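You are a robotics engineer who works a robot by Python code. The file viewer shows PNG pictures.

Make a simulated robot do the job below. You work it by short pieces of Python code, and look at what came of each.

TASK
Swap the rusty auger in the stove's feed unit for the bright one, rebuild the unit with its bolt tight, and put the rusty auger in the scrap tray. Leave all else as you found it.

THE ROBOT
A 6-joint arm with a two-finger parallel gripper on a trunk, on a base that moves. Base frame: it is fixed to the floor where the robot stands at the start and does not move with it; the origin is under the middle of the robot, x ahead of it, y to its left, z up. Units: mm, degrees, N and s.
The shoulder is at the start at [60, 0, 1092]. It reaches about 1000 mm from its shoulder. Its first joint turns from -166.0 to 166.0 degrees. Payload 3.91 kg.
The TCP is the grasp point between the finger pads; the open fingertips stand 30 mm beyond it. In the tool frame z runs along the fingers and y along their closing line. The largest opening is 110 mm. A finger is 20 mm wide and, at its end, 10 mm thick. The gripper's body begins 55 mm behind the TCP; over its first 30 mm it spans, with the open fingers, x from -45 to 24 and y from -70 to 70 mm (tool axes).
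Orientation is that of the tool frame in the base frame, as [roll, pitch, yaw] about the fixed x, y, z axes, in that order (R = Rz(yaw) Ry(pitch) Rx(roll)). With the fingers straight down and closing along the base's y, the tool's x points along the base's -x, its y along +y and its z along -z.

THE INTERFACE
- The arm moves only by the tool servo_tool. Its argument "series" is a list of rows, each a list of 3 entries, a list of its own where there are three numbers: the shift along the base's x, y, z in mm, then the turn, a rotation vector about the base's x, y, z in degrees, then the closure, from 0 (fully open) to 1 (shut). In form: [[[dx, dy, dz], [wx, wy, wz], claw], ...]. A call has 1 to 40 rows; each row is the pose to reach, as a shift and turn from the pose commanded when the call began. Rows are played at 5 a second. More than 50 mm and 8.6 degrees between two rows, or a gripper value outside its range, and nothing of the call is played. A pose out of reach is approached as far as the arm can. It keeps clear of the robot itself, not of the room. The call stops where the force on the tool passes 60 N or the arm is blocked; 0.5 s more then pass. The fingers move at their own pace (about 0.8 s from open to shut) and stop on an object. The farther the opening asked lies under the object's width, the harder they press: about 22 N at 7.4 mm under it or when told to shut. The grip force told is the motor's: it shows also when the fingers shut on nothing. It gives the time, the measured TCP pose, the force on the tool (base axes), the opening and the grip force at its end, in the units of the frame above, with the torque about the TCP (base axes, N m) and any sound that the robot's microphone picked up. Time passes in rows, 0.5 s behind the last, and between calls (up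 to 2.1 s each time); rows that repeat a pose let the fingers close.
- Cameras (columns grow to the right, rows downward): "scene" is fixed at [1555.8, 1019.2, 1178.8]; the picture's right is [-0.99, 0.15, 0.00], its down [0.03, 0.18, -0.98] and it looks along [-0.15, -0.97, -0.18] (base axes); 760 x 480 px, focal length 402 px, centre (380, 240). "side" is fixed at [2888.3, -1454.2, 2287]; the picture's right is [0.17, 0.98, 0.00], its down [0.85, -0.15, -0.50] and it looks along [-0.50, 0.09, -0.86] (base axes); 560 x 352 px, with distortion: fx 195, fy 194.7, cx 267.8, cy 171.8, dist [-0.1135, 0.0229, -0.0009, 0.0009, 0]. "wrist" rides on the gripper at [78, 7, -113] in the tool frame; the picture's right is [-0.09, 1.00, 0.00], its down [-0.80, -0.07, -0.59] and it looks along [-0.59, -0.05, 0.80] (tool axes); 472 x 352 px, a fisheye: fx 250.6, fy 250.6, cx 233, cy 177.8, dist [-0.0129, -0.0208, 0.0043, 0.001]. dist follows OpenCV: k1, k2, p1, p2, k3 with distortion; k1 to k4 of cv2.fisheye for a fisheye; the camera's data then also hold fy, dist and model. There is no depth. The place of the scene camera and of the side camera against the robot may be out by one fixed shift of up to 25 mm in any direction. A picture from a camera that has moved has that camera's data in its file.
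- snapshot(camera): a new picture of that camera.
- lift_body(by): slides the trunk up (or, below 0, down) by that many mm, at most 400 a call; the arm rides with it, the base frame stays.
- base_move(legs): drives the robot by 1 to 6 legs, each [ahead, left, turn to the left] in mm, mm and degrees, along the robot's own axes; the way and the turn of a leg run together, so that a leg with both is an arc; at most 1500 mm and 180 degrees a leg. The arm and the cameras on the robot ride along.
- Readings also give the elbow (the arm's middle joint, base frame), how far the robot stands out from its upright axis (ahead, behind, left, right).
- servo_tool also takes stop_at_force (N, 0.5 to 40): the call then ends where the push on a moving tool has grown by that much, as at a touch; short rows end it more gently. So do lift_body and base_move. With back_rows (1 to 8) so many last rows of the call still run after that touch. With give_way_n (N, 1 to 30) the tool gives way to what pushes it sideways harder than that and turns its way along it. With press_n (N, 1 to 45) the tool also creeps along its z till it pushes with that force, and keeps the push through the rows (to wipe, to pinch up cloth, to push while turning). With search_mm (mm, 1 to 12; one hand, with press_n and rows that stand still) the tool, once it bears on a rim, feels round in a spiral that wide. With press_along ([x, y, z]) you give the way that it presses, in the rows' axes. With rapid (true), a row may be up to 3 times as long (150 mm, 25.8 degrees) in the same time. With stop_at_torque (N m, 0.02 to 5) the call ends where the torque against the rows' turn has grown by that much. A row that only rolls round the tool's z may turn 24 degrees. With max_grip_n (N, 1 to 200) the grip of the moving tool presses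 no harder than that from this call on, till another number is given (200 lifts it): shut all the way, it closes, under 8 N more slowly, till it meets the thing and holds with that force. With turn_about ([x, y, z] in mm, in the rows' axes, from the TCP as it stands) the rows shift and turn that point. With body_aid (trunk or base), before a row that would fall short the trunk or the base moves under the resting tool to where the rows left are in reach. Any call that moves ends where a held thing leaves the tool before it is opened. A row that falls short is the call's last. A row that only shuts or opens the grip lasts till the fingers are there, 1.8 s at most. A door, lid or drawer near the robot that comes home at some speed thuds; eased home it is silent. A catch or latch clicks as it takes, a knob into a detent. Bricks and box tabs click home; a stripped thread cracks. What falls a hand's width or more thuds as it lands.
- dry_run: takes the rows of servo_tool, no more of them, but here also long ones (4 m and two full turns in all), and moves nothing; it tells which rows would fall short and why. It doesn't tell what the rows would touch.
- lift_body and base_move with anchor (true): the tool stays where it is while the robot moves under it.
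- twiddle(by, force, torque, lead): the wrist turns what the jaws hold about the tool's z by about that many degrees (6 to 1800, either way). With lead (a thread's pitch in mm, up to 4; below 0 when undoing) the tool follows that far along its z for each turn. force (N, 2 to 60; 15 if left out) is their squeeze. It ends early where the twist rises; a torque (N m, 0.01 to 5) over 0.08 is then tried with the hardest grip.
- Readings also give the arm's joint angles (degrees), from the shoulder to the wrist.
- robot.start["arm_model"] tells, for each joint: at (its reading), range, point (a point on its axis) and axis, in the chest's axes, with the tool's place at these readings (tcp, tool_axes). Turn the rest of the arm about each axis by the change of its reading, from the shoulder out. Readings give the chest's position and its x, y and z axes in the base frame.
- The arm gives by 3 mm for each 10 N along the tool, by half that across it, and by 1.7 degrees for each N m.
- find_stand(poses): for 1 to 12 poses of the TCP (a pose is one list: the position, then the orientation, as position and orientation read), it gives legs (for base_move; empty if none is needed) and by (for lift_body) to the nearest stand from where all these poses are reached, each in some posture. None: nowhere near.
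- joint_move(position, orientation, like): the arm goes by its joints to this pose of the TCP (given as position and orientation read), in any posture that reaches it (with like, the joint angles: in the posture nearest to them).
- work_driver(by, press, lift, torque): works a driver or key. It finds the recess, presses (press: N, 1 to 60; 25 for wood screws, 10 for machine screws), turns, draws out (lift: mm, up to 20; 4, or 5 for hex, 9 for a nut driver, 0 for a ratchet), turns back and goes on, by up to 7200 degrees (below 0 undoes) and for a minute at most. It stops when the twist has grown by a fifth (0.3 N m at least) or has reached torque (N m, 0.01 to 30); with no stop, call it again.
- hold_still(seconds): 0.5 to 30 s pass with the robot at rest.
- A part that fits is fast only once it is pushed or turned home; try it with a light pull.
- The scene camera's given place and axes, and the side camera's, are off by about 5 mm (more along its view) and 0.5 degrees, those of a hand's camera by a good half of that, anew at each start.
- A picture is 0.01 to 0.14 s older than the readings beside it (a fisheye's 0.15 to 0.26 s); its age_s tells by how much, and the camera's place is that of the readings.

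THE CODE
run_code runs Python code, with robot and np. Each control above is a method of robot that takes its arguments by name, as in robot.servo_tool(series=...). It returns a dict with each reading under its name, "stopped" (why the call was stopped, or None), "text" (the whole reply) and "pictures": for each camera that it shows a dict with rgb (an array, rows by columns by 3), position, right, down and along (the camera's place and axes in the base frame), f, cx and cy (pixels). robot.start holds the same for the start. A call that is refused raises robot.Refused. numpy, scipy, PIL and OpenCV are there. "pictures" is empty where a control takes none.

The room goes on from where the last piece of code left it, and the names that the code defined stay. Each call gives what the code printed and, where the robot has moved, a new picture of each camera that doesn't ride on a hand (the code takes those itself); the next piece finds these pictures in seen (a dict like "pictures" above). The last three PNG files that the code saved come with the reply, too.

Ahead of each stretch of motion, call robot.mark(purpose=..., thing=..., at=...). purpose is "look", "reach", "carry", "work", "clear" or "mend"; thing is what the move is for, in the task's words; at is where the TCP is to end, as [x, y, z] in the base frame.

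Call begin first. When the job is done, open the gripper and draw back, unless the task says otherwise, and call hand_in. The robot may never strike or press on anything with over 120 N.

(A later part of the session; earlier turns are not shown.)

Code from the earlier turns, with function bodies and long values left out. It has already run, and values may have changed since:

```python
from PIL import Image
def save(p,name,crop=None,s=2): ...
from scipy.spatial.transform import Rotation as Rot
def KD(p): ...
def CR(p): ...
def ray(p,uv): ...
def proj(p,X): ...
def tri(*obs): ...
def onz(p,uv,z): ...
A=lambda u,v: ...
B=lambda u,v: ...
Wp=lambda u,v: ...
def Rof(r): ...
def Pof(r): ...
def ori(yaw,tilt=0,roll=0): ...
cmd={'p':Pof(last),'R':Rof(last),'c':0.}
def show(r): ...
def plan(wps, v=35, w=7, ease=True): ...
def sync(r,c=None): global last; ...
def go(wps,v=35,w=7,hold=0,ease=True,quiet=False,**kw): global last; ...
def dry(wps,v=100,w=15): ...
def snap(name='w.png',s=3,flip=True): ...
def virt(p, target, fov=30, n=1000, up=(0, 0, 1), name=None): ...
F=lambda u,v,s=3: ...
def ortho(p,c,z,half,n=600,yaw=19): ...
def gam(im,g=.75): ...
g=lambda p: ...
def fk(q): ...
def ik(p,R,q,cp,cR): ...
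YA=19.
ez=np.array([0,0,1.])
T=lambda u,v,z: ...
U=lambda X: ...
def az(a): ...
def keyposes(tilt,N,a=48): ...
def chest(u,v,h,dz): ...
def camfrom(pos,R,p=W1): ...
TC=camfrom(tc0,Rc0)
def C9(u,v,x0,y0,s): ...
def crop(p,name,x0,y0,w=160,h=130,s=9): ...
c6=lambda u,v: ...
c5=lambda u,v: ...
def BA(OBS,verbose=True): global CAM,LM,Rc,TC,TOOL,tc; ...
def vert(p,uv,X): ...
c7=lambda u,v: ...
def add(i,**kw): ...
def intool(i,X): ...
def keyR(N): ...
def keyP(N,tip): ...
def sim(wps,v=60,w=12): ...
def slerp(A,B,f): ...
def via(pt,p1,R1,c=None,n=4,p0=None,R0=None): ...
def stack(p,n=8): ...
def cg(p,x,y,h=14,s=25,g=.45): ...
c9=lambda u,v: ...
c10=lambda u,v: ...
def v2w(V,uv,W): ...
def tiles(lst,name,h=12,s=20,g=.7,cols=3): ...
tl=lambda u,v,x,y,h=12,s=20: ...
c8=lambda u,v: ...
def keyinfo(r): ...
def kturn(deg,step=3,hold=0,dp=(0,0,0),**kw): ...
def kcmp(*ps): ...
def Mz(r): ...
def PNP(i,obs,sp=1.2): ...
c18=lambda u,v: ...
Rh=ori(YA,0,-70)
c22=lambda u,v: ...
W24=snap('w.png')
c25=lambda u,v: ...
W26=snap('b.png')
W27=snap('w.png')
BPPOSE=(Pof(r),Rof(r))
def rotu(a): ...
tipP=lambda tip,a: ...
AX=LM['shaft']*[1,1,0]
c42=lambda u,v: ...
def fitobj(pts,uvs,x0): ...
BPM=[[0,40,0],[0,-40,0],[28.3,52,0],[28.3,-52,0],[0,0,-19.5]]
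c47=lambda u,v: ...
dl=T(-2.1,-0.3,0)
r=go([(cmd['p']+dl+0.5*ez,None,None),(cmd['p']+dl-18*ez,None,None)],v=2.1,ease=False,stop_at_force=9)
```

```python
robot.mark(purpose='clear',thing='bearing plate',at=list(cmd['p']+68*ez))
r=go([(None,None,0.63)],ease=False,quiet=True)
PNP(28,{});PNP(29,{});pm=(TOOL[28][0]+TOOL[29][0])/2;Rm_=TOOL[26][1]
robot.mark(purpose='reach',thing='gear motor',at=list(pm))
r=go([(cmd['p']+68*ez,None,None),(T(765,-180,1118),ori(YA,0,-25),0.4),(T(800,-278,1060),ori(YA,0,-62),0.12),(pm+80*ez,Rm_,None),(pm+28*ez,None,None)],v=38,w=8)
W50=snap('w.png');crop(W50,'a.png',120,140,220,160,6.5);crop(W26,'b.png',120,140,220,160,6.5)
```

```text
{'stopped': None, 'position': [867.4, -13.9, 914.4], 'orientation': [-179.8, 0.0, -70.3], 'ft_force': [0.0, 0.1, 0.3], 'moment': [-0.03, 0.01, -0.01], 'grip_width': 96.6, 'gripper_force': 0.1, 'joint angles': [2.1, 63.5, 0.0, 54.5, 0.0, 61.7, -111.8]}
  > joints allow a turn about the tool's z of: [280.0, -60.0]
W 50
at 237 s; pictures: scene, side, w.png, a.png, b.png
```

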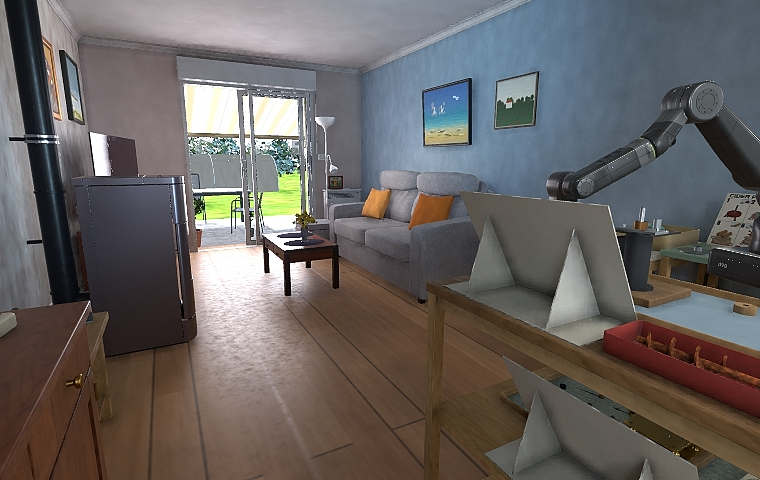

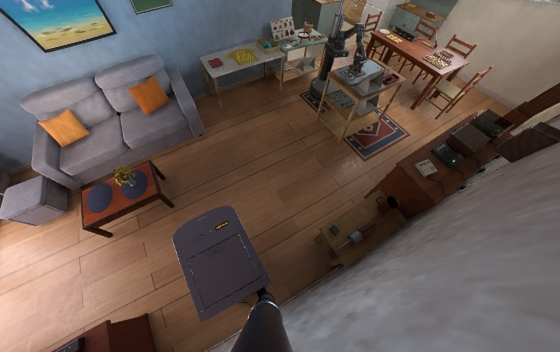

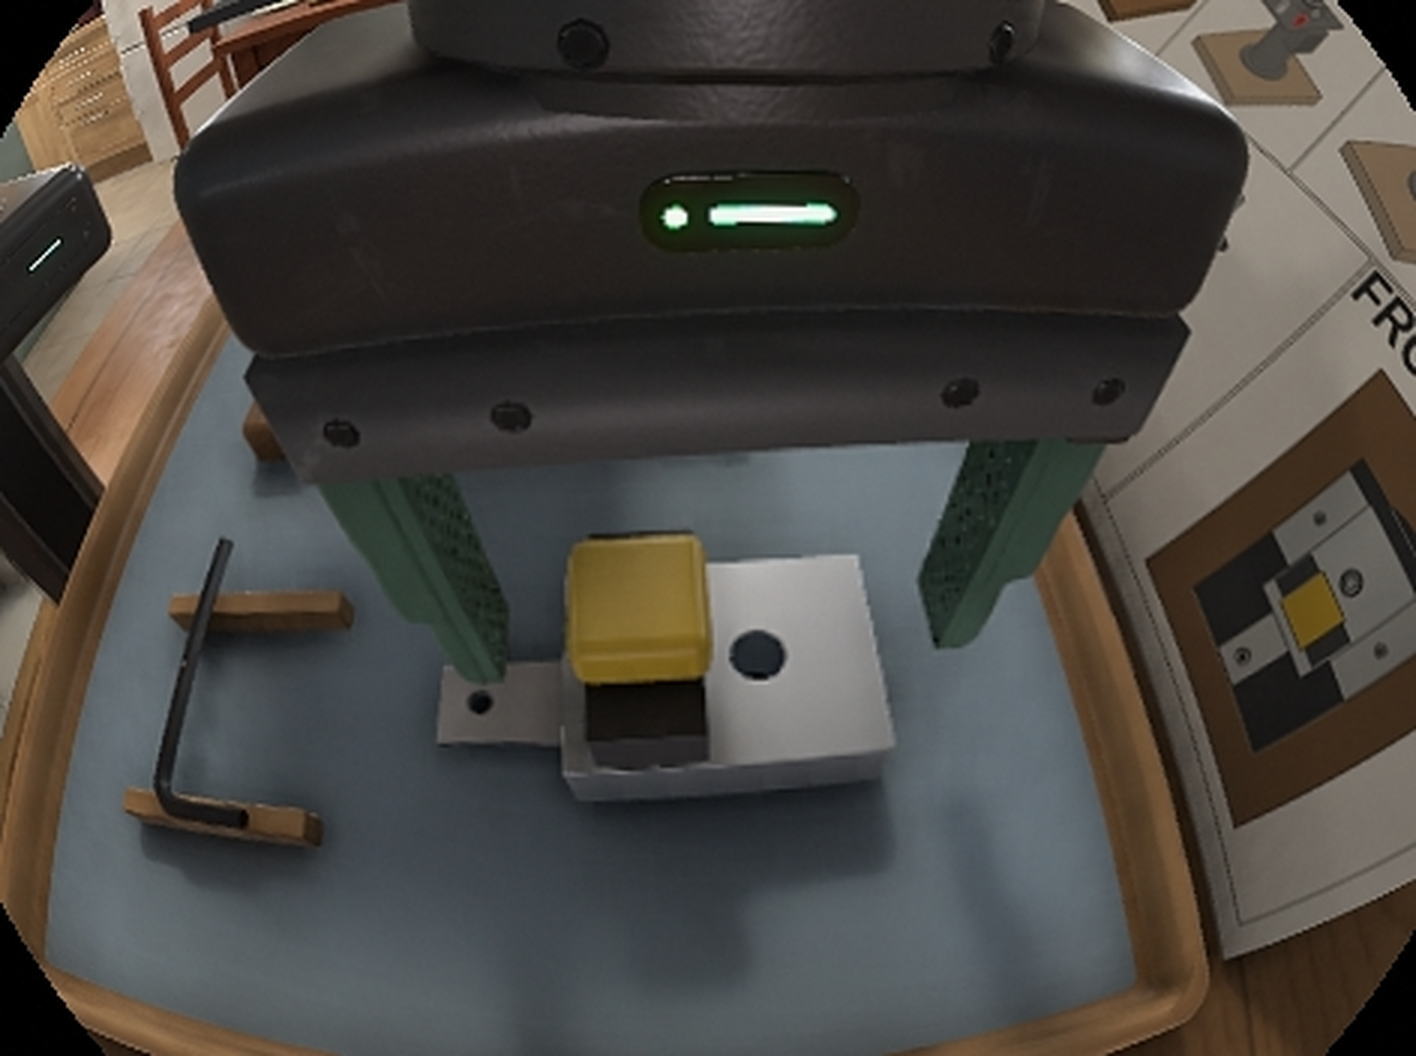

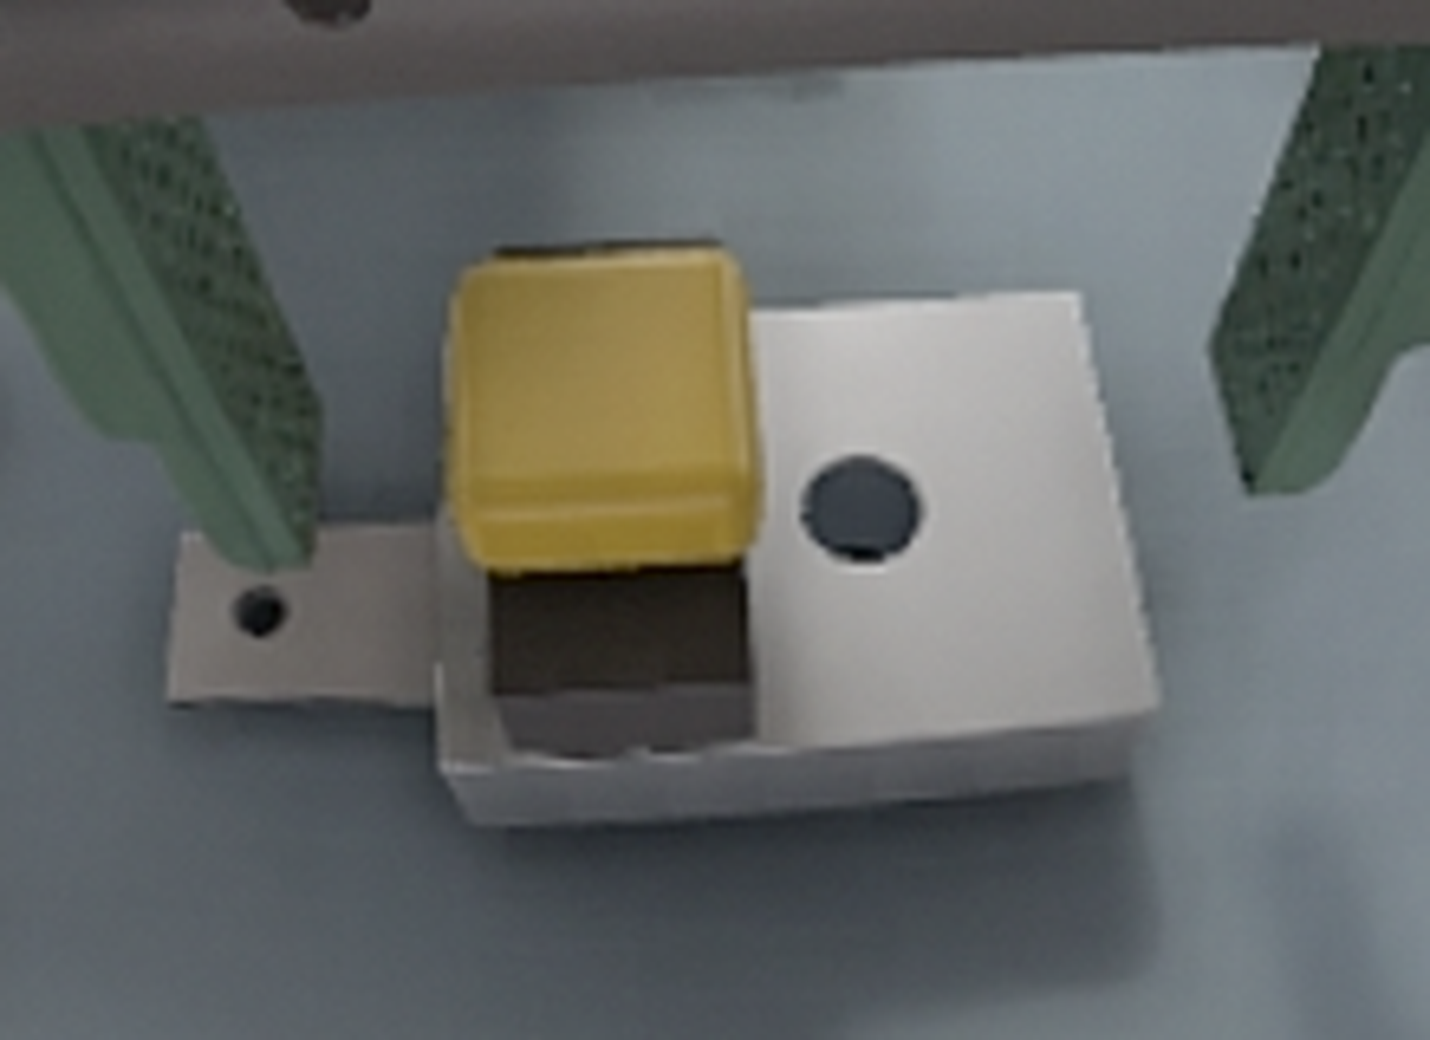

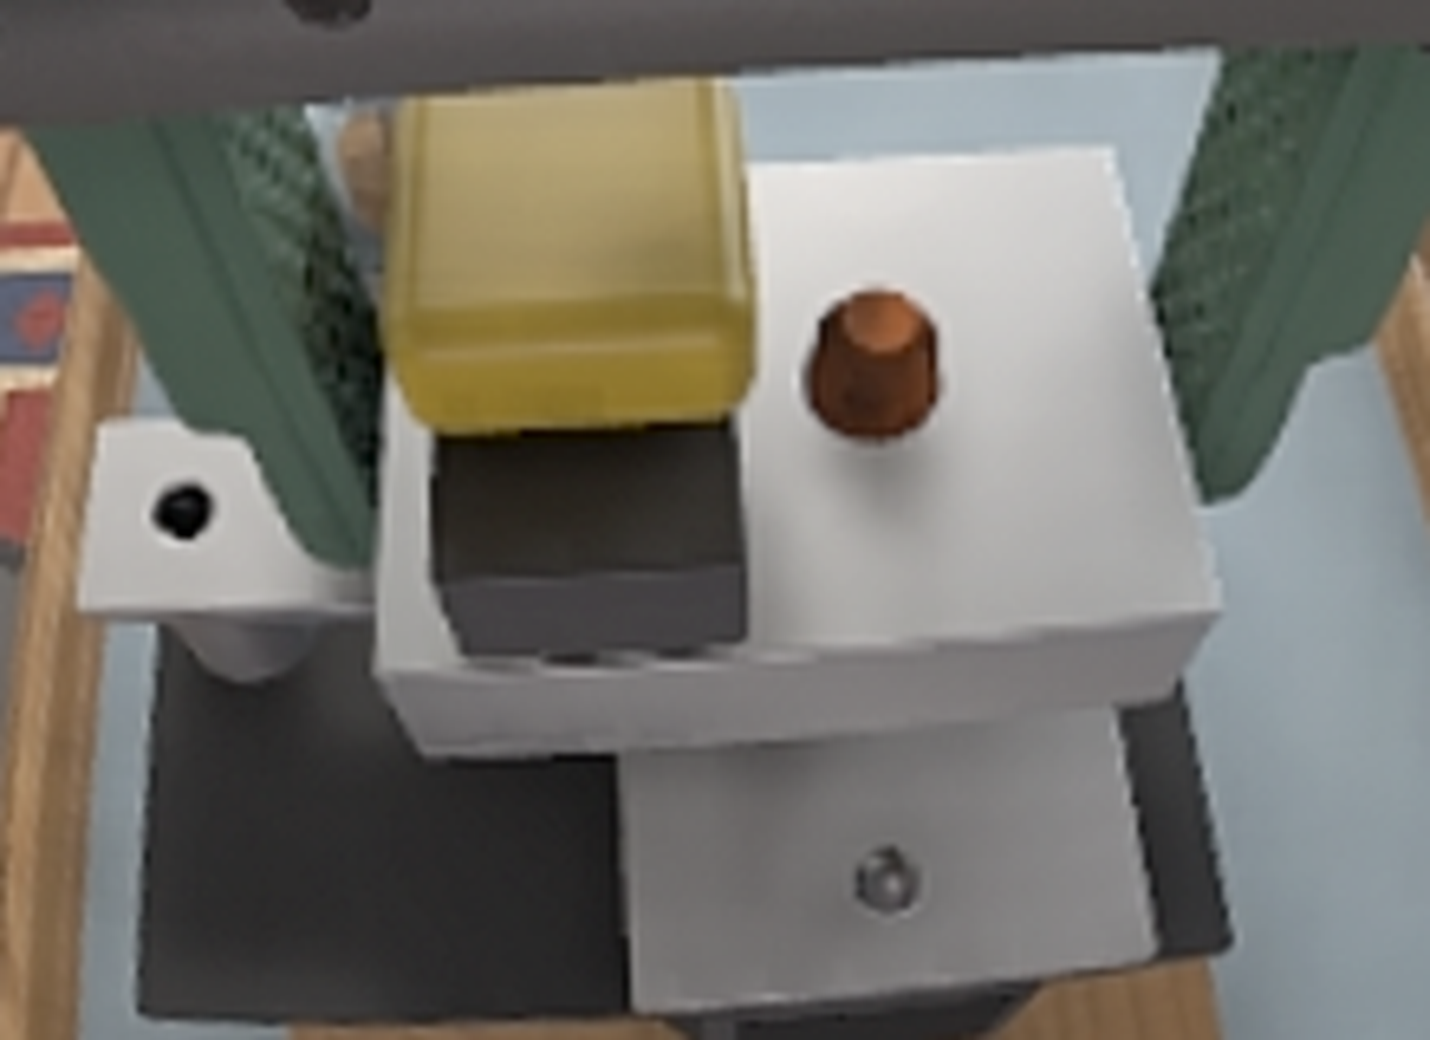

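```python
c50=lambda u,v:C9(u,v,120,140,6.5)
MM=[[0,-9,0],[0,66,20],[-28,-39,0],[28,-39,0],[28,39,0]]
a=fitobj(MM,[c50(872,381),c50(183,511),c50(1114,147),c50(1223,607),c50(376,674)],[0,0,15,0])
b=fitobj(MM,[c50(861,509),c50(261,611),c50(1081,292),c50(1161,706),c50(439,769)],[0,0,45,0])
dl=cmd['R'].apply(b[:3]-[a[0],0,a[2]]);print(U(dl))
r=go([(cmd['p']+dl,None,0.2)],v=14,quiet=True)
r=go([(None,None,1)],ease=False)
pM=TOOL[26][0];print(U(pM))
robot.mark(purpose='carry',thing='gear motor onto the shaft',at=list(pM))
r=go([(cmd['p']+105*ez,None,None),(T(800,-275,1080),None,None),(T(765,-180,1125),None,None),(pM+T(2,-8,50),None,None),(pM+44*ez,None,None)],v=33)
W51=snap('w.png');W51=snap('w.png');stack(W51,3)
crop(W51,'a.png',125,190,200,160,7);crop(W27,'b.png',125,190,200,160,7)
```

```text
fit [-0.32 -0.07 15.8   0.28] 0.7468509838944328
fit [-0.87 -0.72 45.11  0.27] 0.8026232863313112
[  0.88   0.42 -29.31]
{'stopped': None, 'position': [868.2, -13.4, 883.3], 'orientation': [-179.9, 0.0, -70.2], 'ft_force': [-2.3, -0.4, 2.5], 'moment': [0.05, -0.32, 0.05], 'grip_width': 78.0, 'gripper_force': 22.1, 'joint angles': [2.0, 66.3, 0.0, 54.1, 0.1, 59.5, -111.7]}
  > mean force: [-0.62, -0.22, 1.07]
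  > joints allow a turn about the tool's z of: [280.0, -60.0]
[ 744.35 -111.13 1075.07]
{'stopped': None, 'position': [737.9, 137.7, 1119.0], 'orientation': [-179.9, -0.1, -70.2], 'ft_force': [-0.3, 0.7, -6.0], 'moment': [0.02, 0.0, -0.04], 'grip_width': 78.0, 'gripper_force': 21.9, 'joint angles': [-13.8, 33.8, 0.0, 73.9, 0.0, 72.2, -95.8]}
  > joints allow a turn about the tool's z of: [260.0, -70.0]
W 51
W 52
at 243 s; pictures: scene, side, w.png, a.png, b.png
```

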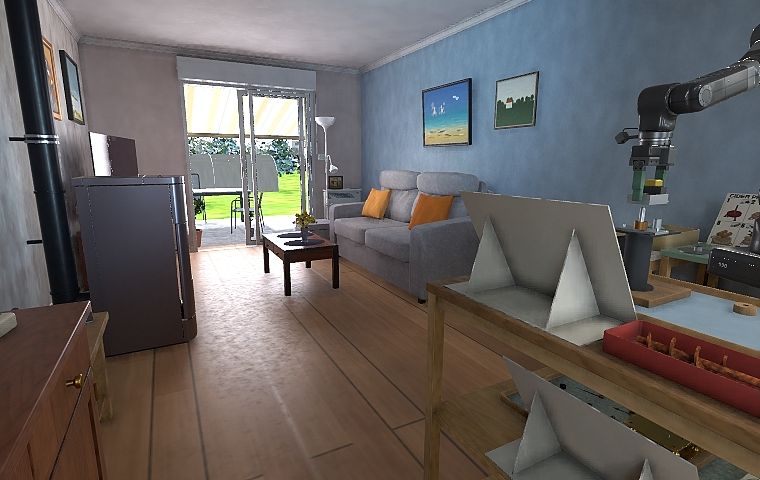

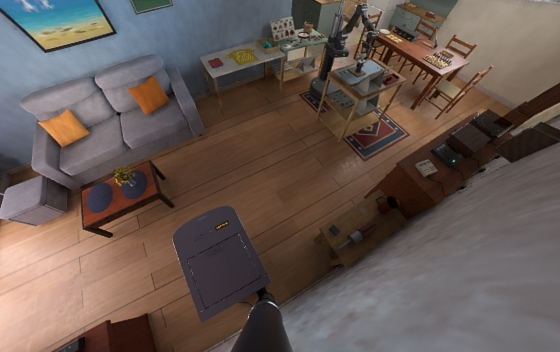

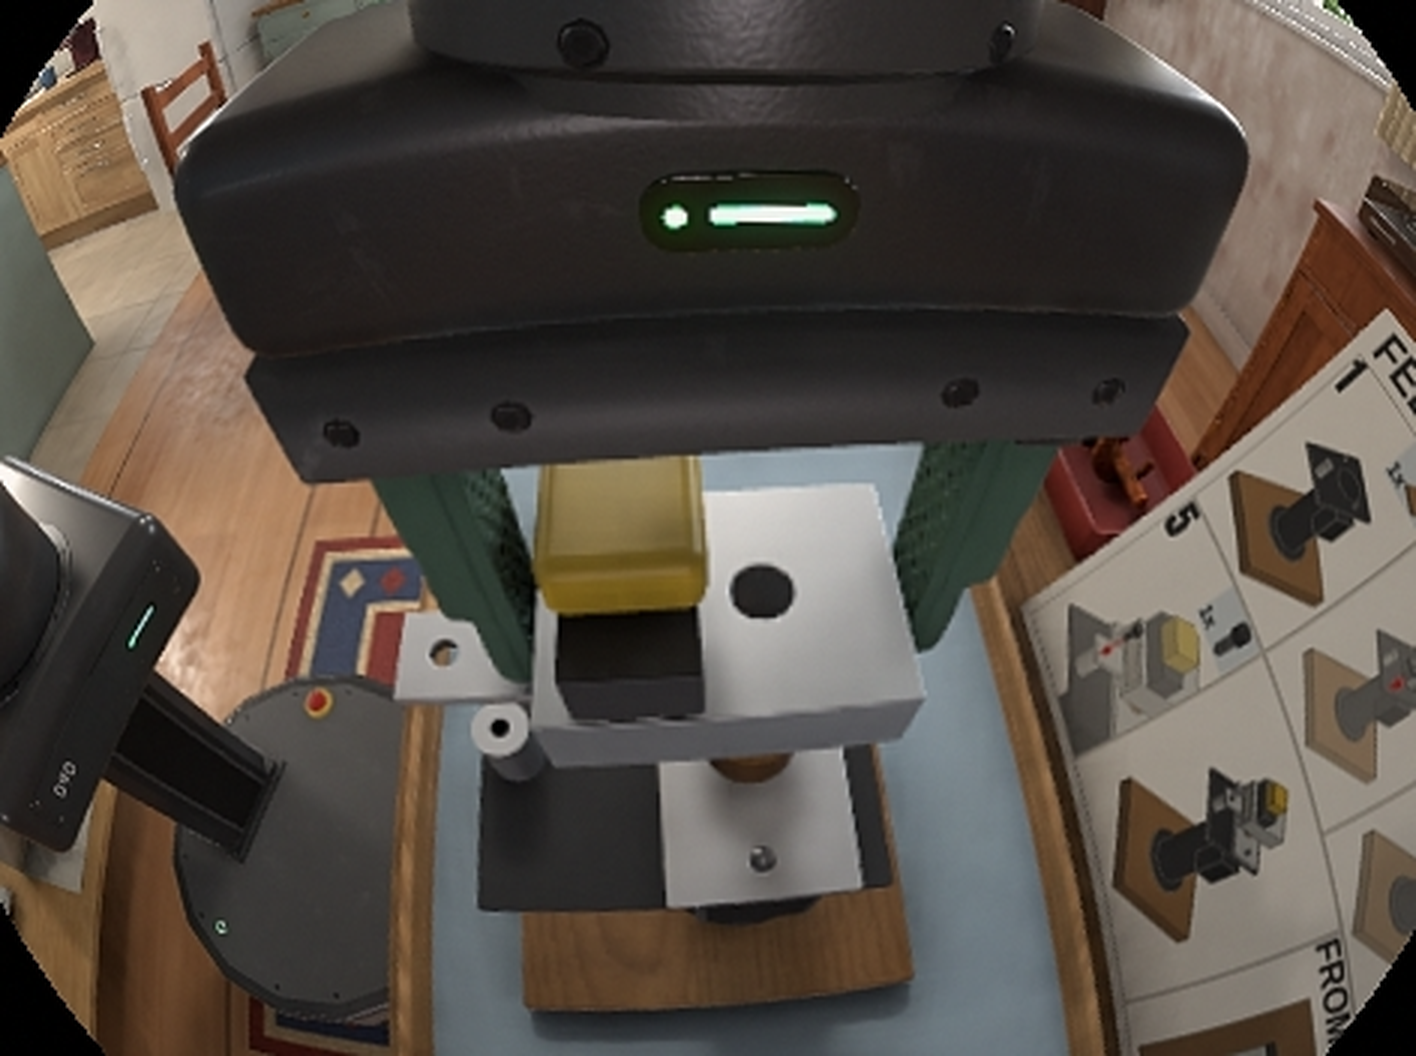

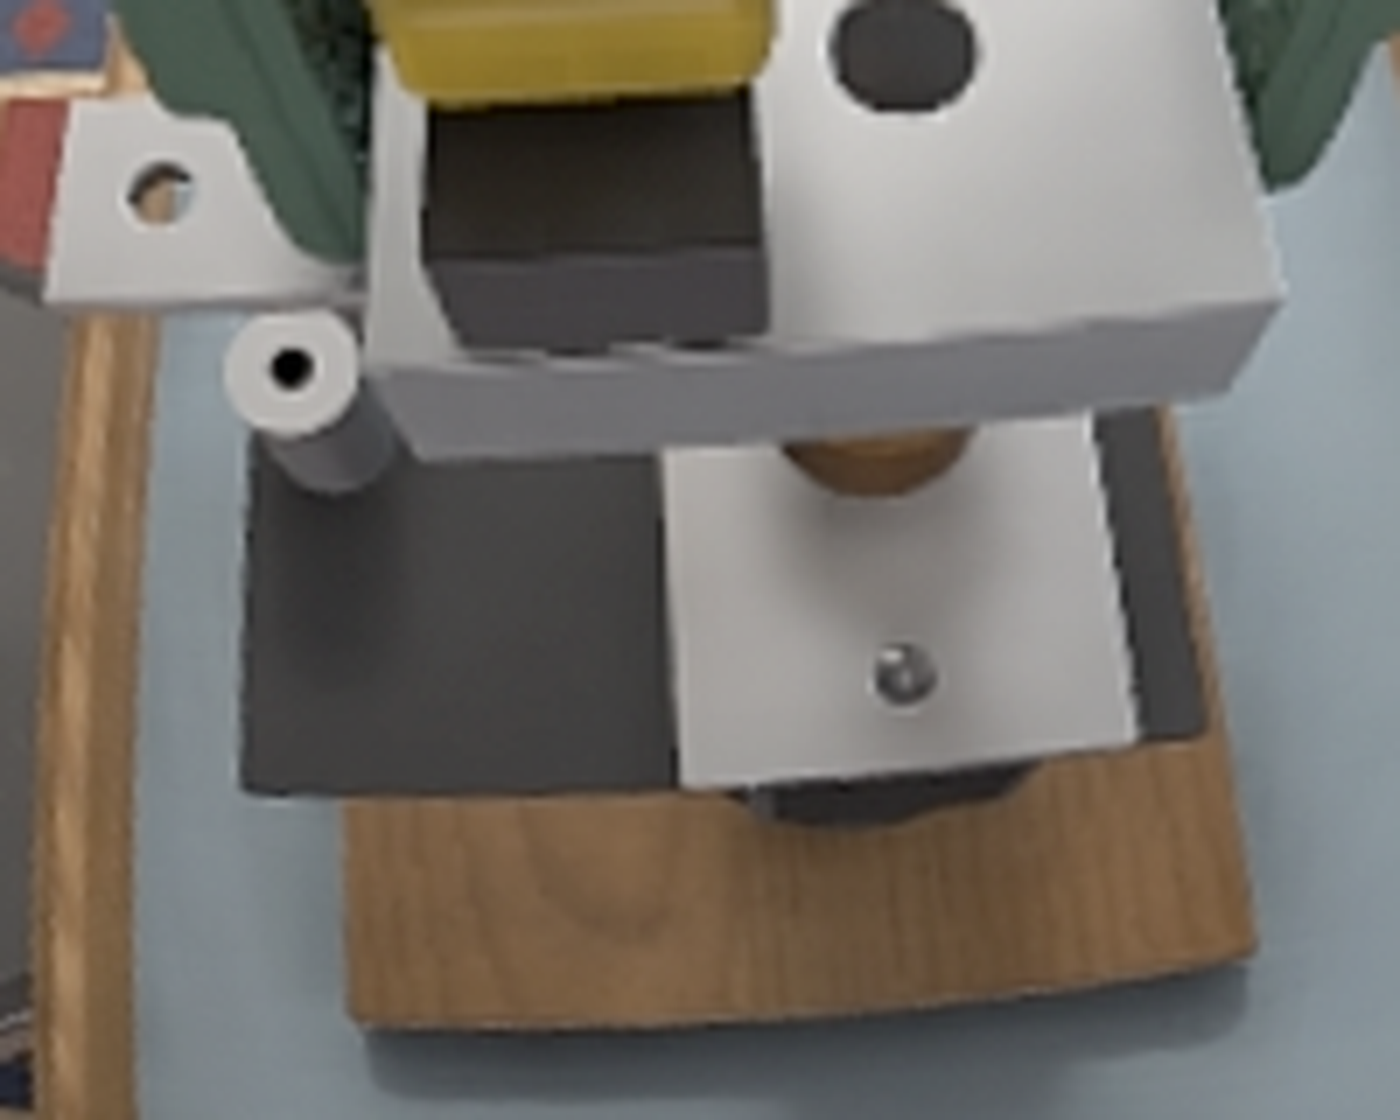

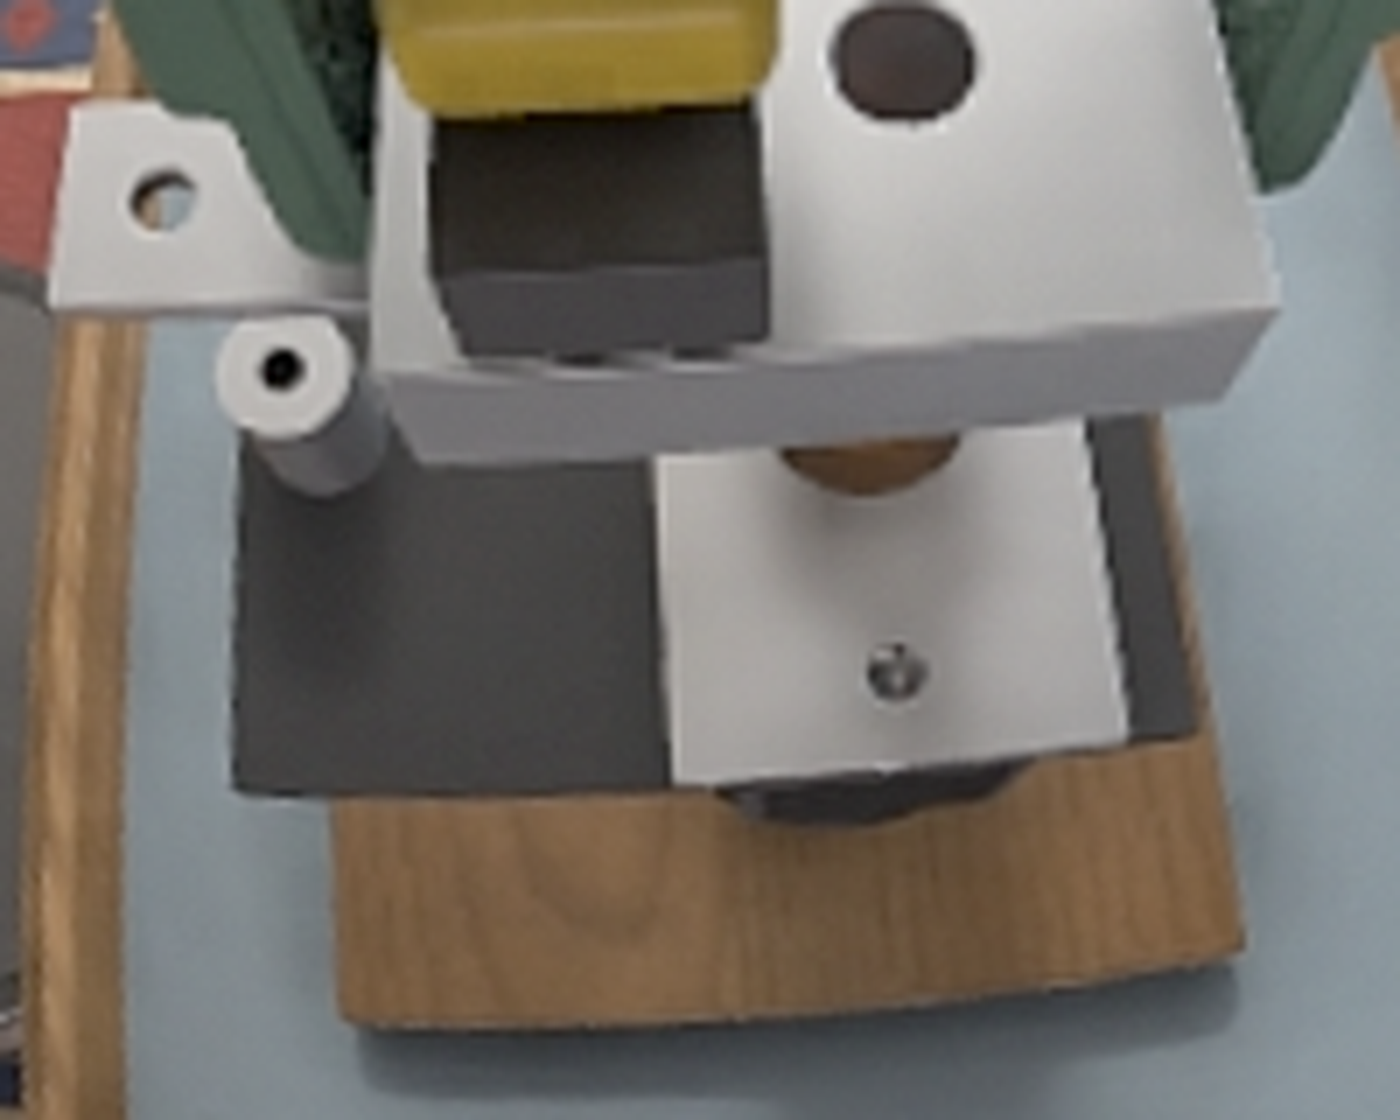

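```python
c52=lambda u,v:C9(u,v,125,190,7)
PNP(52,dict(post=c52(291,368),pinR=c52(906,667),plNR=c52(241,792),bNR=c52(349,1020),bFR=c52(1259,947)))
m=fitobj(MM,[c52(904,50),c52(162,194),F(876,484),c52(1287,297),c52(363,367)],[0,0,15,0])
bore=TOOL[52][0]+TOOL[52][1].apply(m[:3]+[0,-9,24]);lug=TOOL[52][0]+TOOL[52][1].apply(m[:3]+Rot.from_euler('z',m[3],degrees=True).apply([0,66,24]))
print('bore',U(bore),'lug',U(lug),'shaft',U(AX),'post',U(LM['post']),'then',U(TOOL[27][0]+TOOL[27][1].apply(a[:3]+[0,-9,24])))
dl=(AX-bore)*[1,1,0]*.8;print(U(dl))
r=go([(cmd['p']+dl-4*ez,None,None),(cmd['p']+dl-52*ez,None,None)],v=2.5,ease=False,stop_at_force=12)
W53=snap('w.png');stack(W53,3);print(U(Pof(r)))
Image.fromarray(np.hstack([cg(W26,150,224,25,14,.6),cg(W53,150,224,25,14,.6)])).save('a.png')
```

```text
pnp [ 0.31 -1.37  0.59 -0.12 -0.03 -0.  ] [ 0.21  0.07 -0.22  0.3   0.09  0.04 -0.3  -0.42  0.2  -0.63]
fit [-0.38 -0.13 14.32  0.45] 0.6841010957074332
bore [ 752.44 -111.11 1080.45] lug [ 677.44 -111.53 1080.47] shaft [ 753.57 -111.12    0.  ] post [ 678.65 -112.01 1035.96] then [ 753.44 -111.71 1081.15]
[ 0.91 -0.01  0.  ]
{'stopped': "stopped in row 21: the force on the tool changed by as much as was asked; the commanded pose now lies on the row's line, as far along as the tool got", 'position': [741.5, 137.4, 1073.7], 'orientation': [180.0, 0.0, -70.2], 'ft_force': [-0.3, 0.7, -5.5], 'moment': [0.0, 0.0, 0.03], 'grip_width': 78.0, 'gripper_force': 22.3, 'joint angles': [-13.7, 37.1, 0.0, 76.6, 0.1, 66.3, -96.0]}
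  > joints allow a turn about the tool's z of: [260.0, -70.0]
  > stopped in row 21: the force on the tool changed by as much as was asked; the commanded pose now lies on the row's line, as far along as the tool got
W 53
[ 745.84 -111.49 1073.7 ]
at 248 s; pictures: scene, side, w.png, a.png
```

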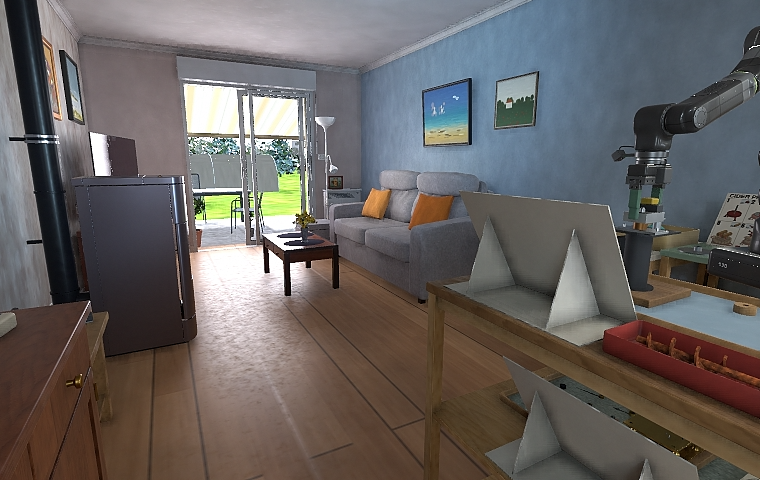

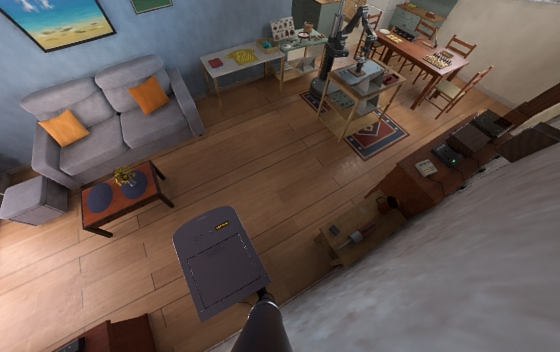

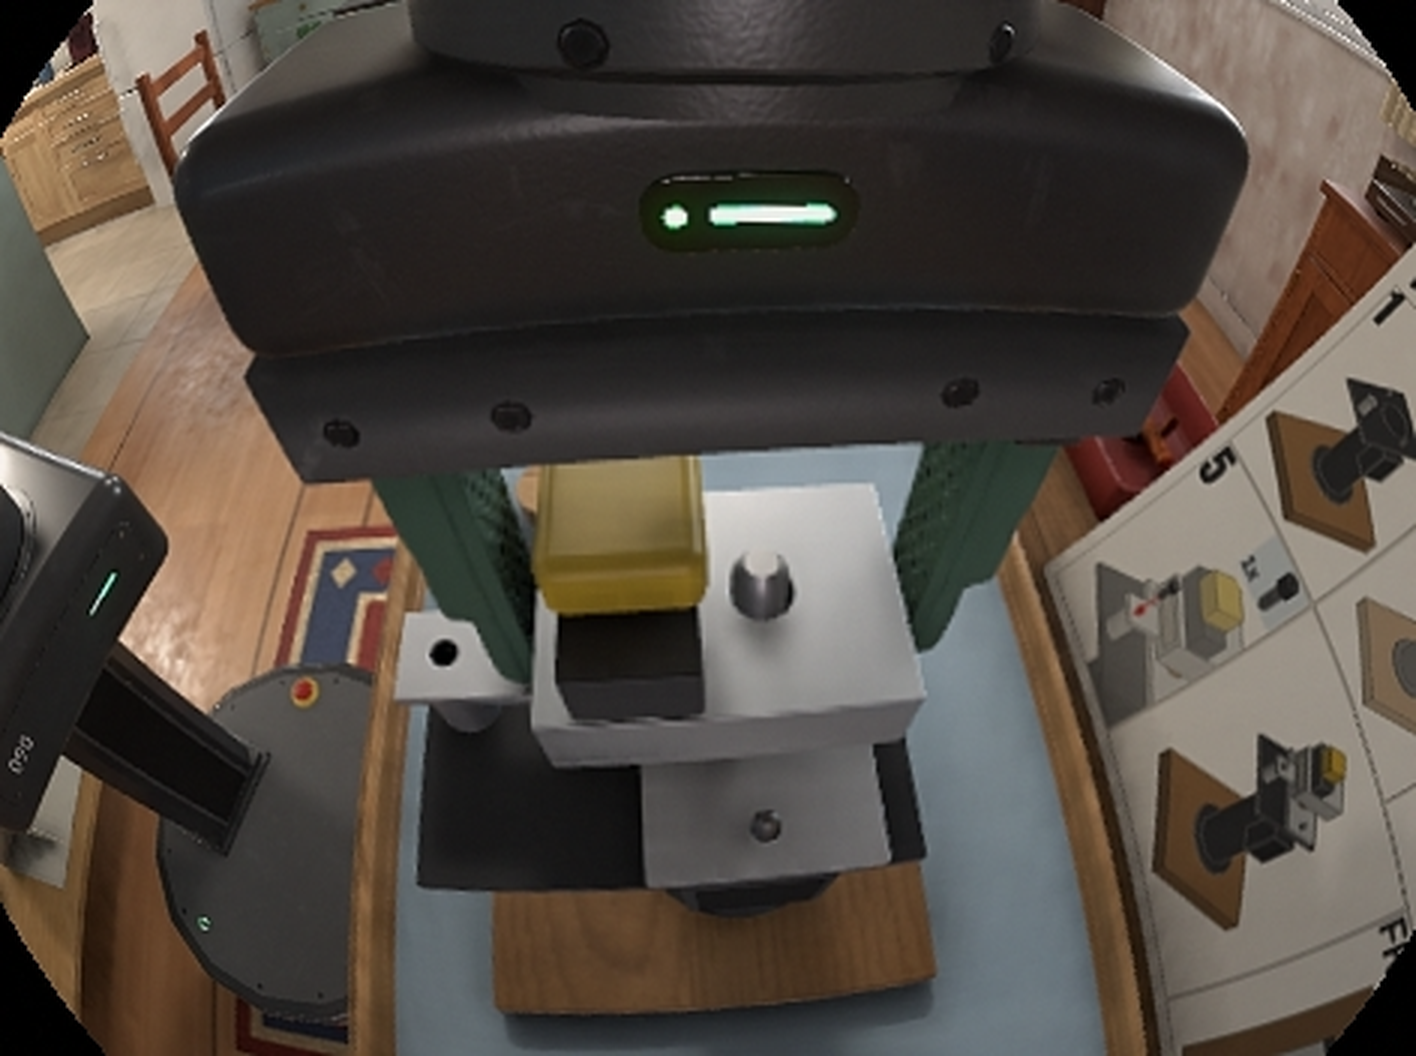

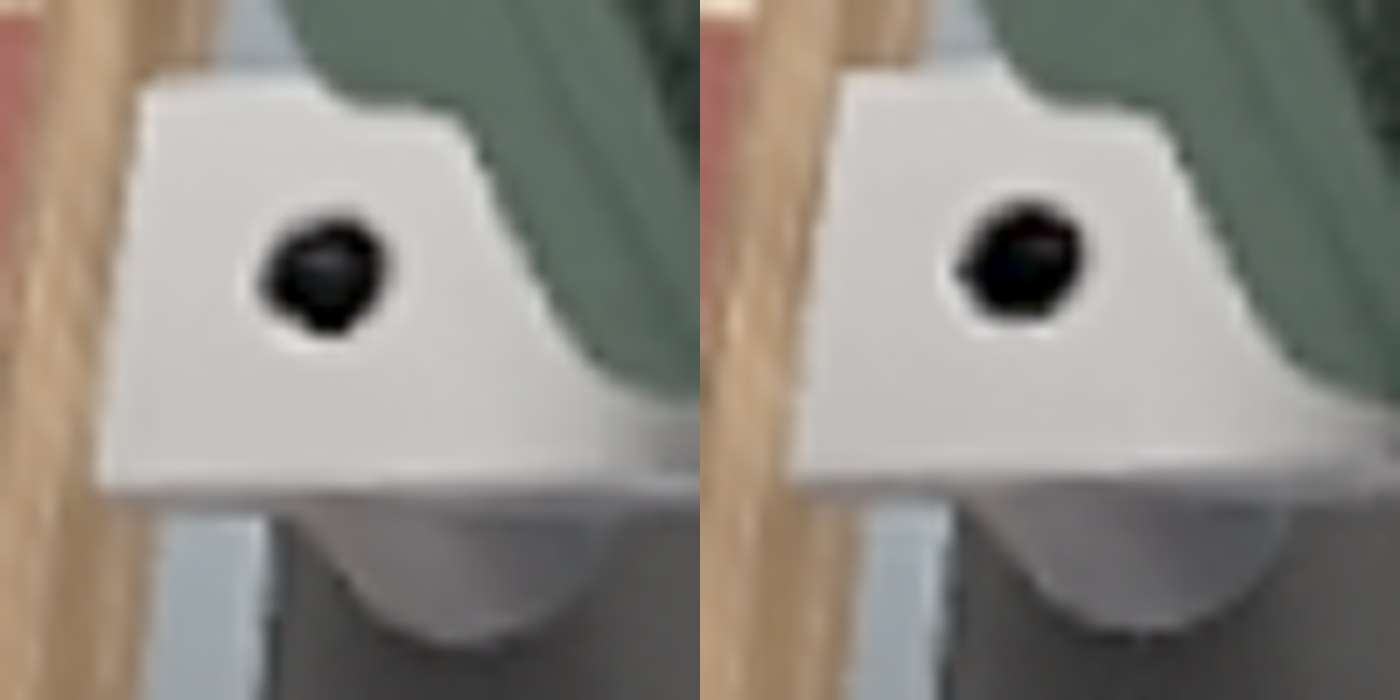

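```python
r=go([(cmd['p']+T(-0.65,0,0),None,None),(cmd['p']+T(-0.65,0,-0.8),None,None)],v=.75,ease=False)
robot.mark(purpose='clear',thing='gear motor',at=list(cmd['p']+62*ez))
r=go([(None,None,0.15)],ease=False,quiet=True)
W54=snap('b.png');stack(W54,3)
Image.fromarray(np.hstack([cg(W26,150,224,25,14,.6),cg(W54,150,224,25,14,.6)])).save('b.png')
PNP(23,{});PNP(24,{});pB=(TOOL[23][0]+TOOL[24][0])/2
robot.mark(purpose='reach',thing='bolt',at=list(pB))
r=go([(cmd['p']+64*ez,None,None),(T(760,0,1138),None,0.4),(T(785,190,1040),Rh,0.8),(pB+70*ez,None,None),(pB+18*ez,None,None)],v=38)
W55=snap('w.png');stack(W55,3);crop(W55,'a.png',190,180,100,100,8)
```

```text
{'stopped': None, 'position': [740.4, 137.3, 1073.4], 'orientation': [180.0, -0.1, -70.2], 'ft_force': [-0.2, -0.2, -1.4], 'moment': [-0.04, 0.15, 0.05], 'grip_width': 78.0, 'gripper_force': 21.9, 'joint angles': [-13.7, 37.0, 0.0, 76.8, 0.0, 66.2, -95.9]}
  > joints allow a turn about the tool's z of: [260.0, -70.0]
W 54
{'stopped': None, 'position': [670.1, 483.0, 908.9], 'orientation': [-180.0, -0.2, -90.9], 'ft_force': [-0.3, 1.0, -1.2], 'moment': [0.0, -0.01, 0.0], 'grip_width': 22.0, 'gripper_force': 0.1, 'joint angles': [-47.7, 59.1, 0.0, 65.7, -0.1, 55.2, -41.2]}
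  > joints allow a turn about the tool's z of: [210.0, -130.0]
W 55
at 254 s; pictures: scene, side, b.png, w.png, a.png
```

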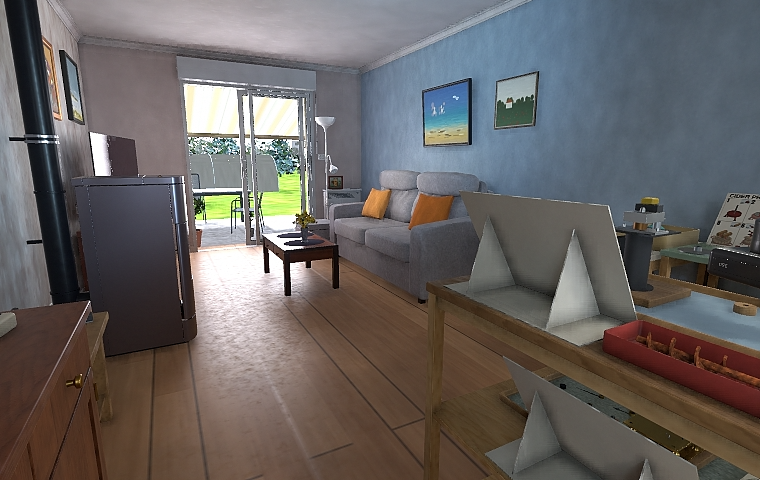

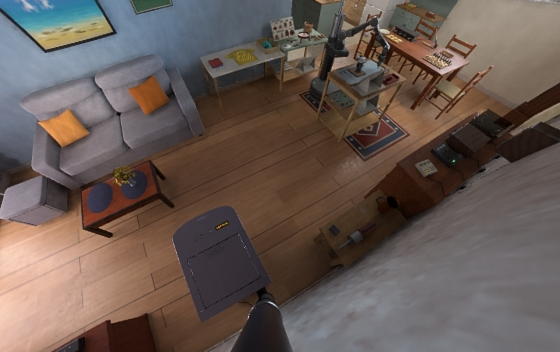

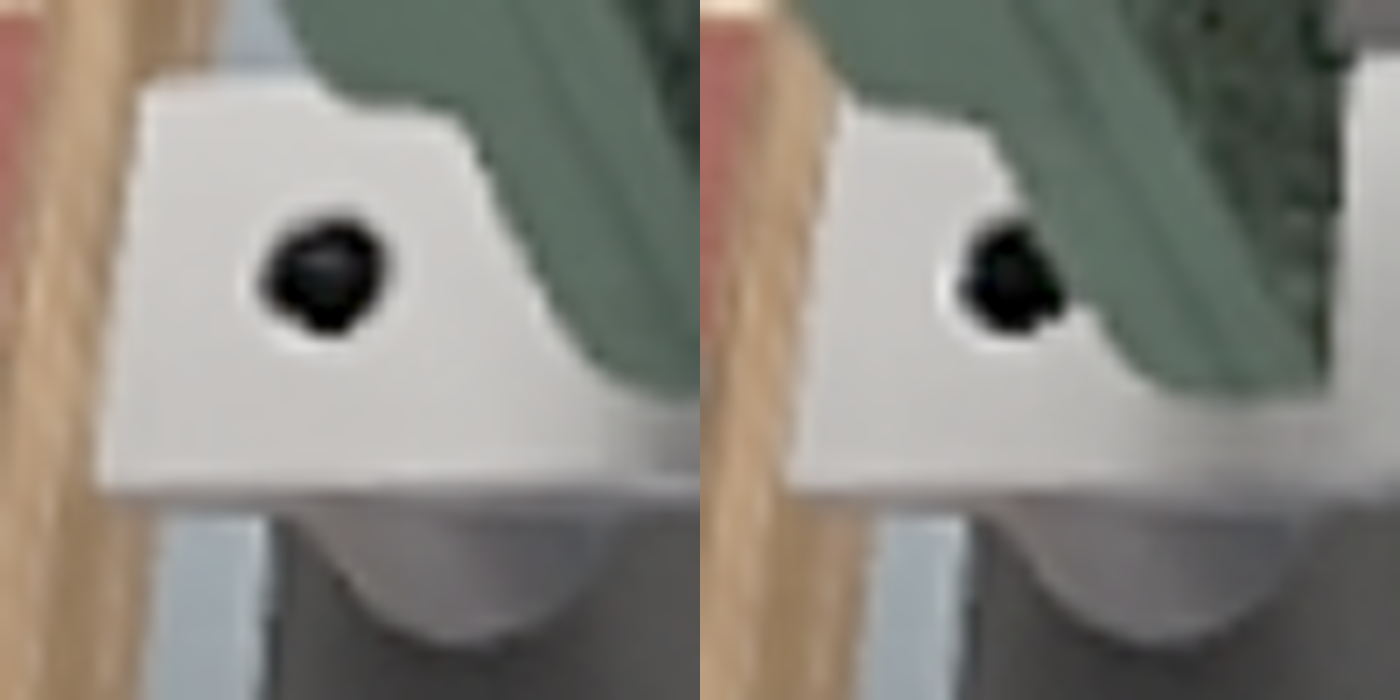

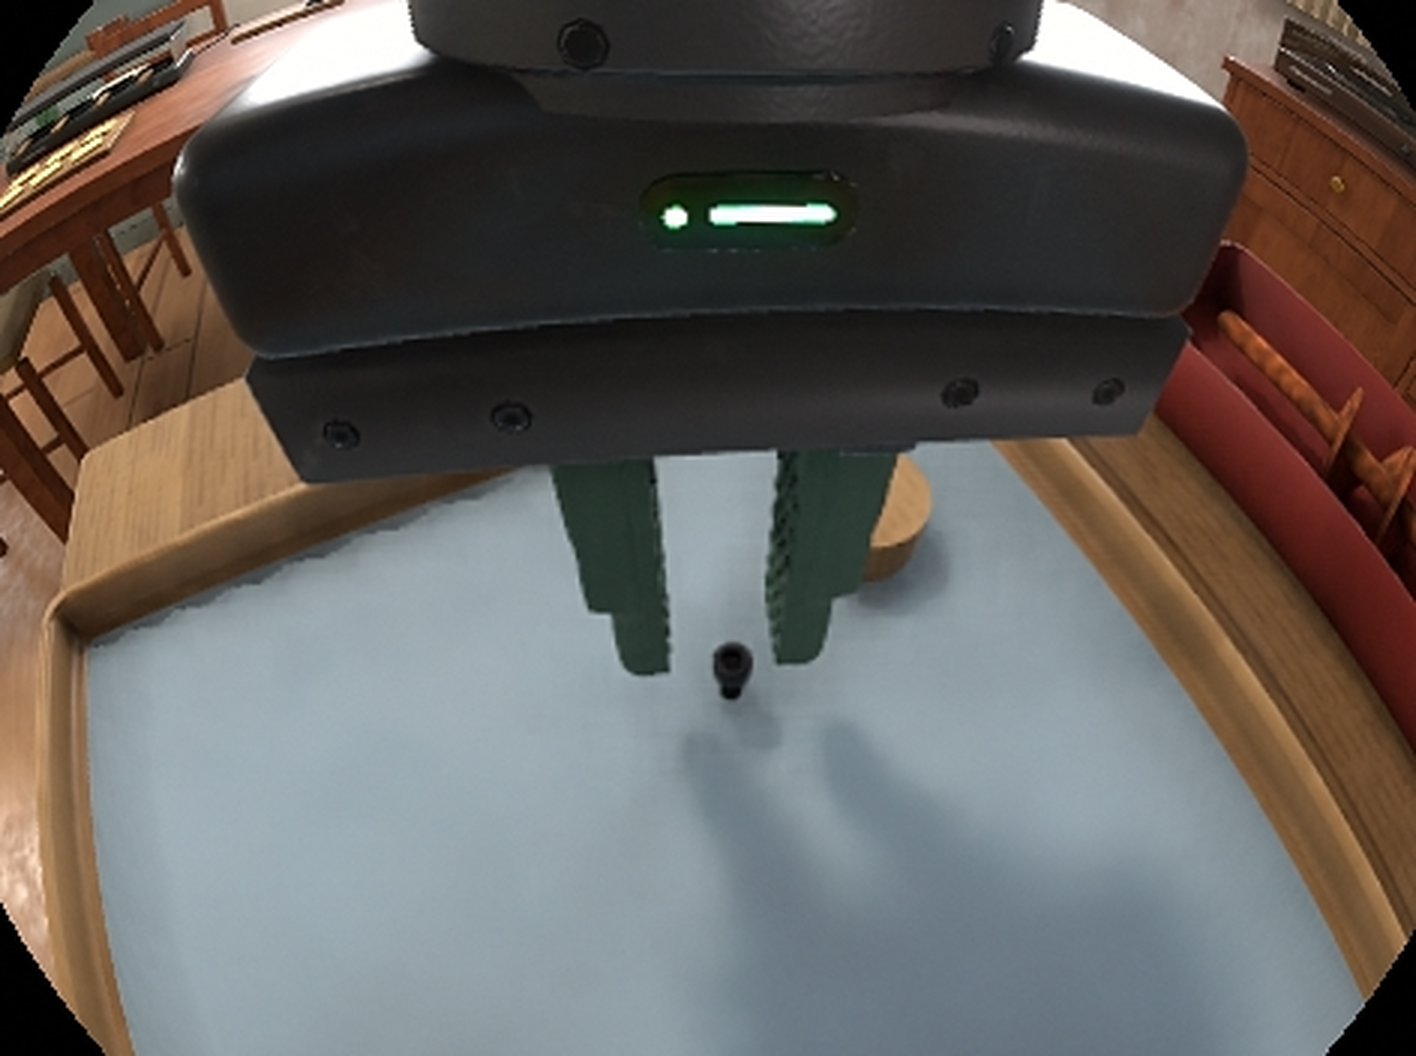

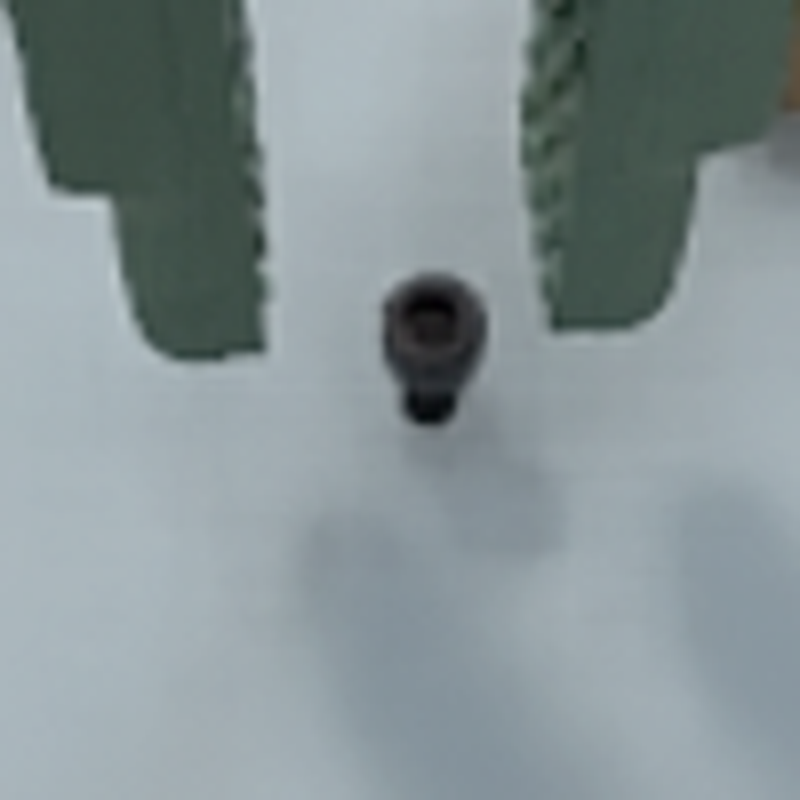

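```python
def tz(uv,z): o,d=ray(TC,uv);return o+d*(z-o[2])/d[2]
c55=lambda u,v:C9(u,v,190,180,8)
PNP(55,{});h=TOOL[55][0][2]-pB[2]
t=tz(c55(434,319),25+h);print(h,t,tz(c55(402,222),25))
r=go([(cmd['p']+cmd['R'].apply([t[0],t[1],h*.5]),None,None),(cmd['p']+cmd['R'].apply([t[0],t[1],h]),None,0.85)],v=7,quiet=True)
W56=snap('w.png');stack(W56,3)
Image.fromarray(np.hstack([cg(W24,240,212,25,14,.6),cg(W56,240,212,25,14,.6)])).save('a.png');print(U(Pof(r)),U(pB))
```

```text
17.368349423819836 [ 1.24 -3.19 42.37] [ 0.58 -0.21 25.  ]
W 56
[793.06 236.07 890.5 ] [792.53 237.25 890.56]
at 256 s; pictures: scene, side, w.png, a.png
```

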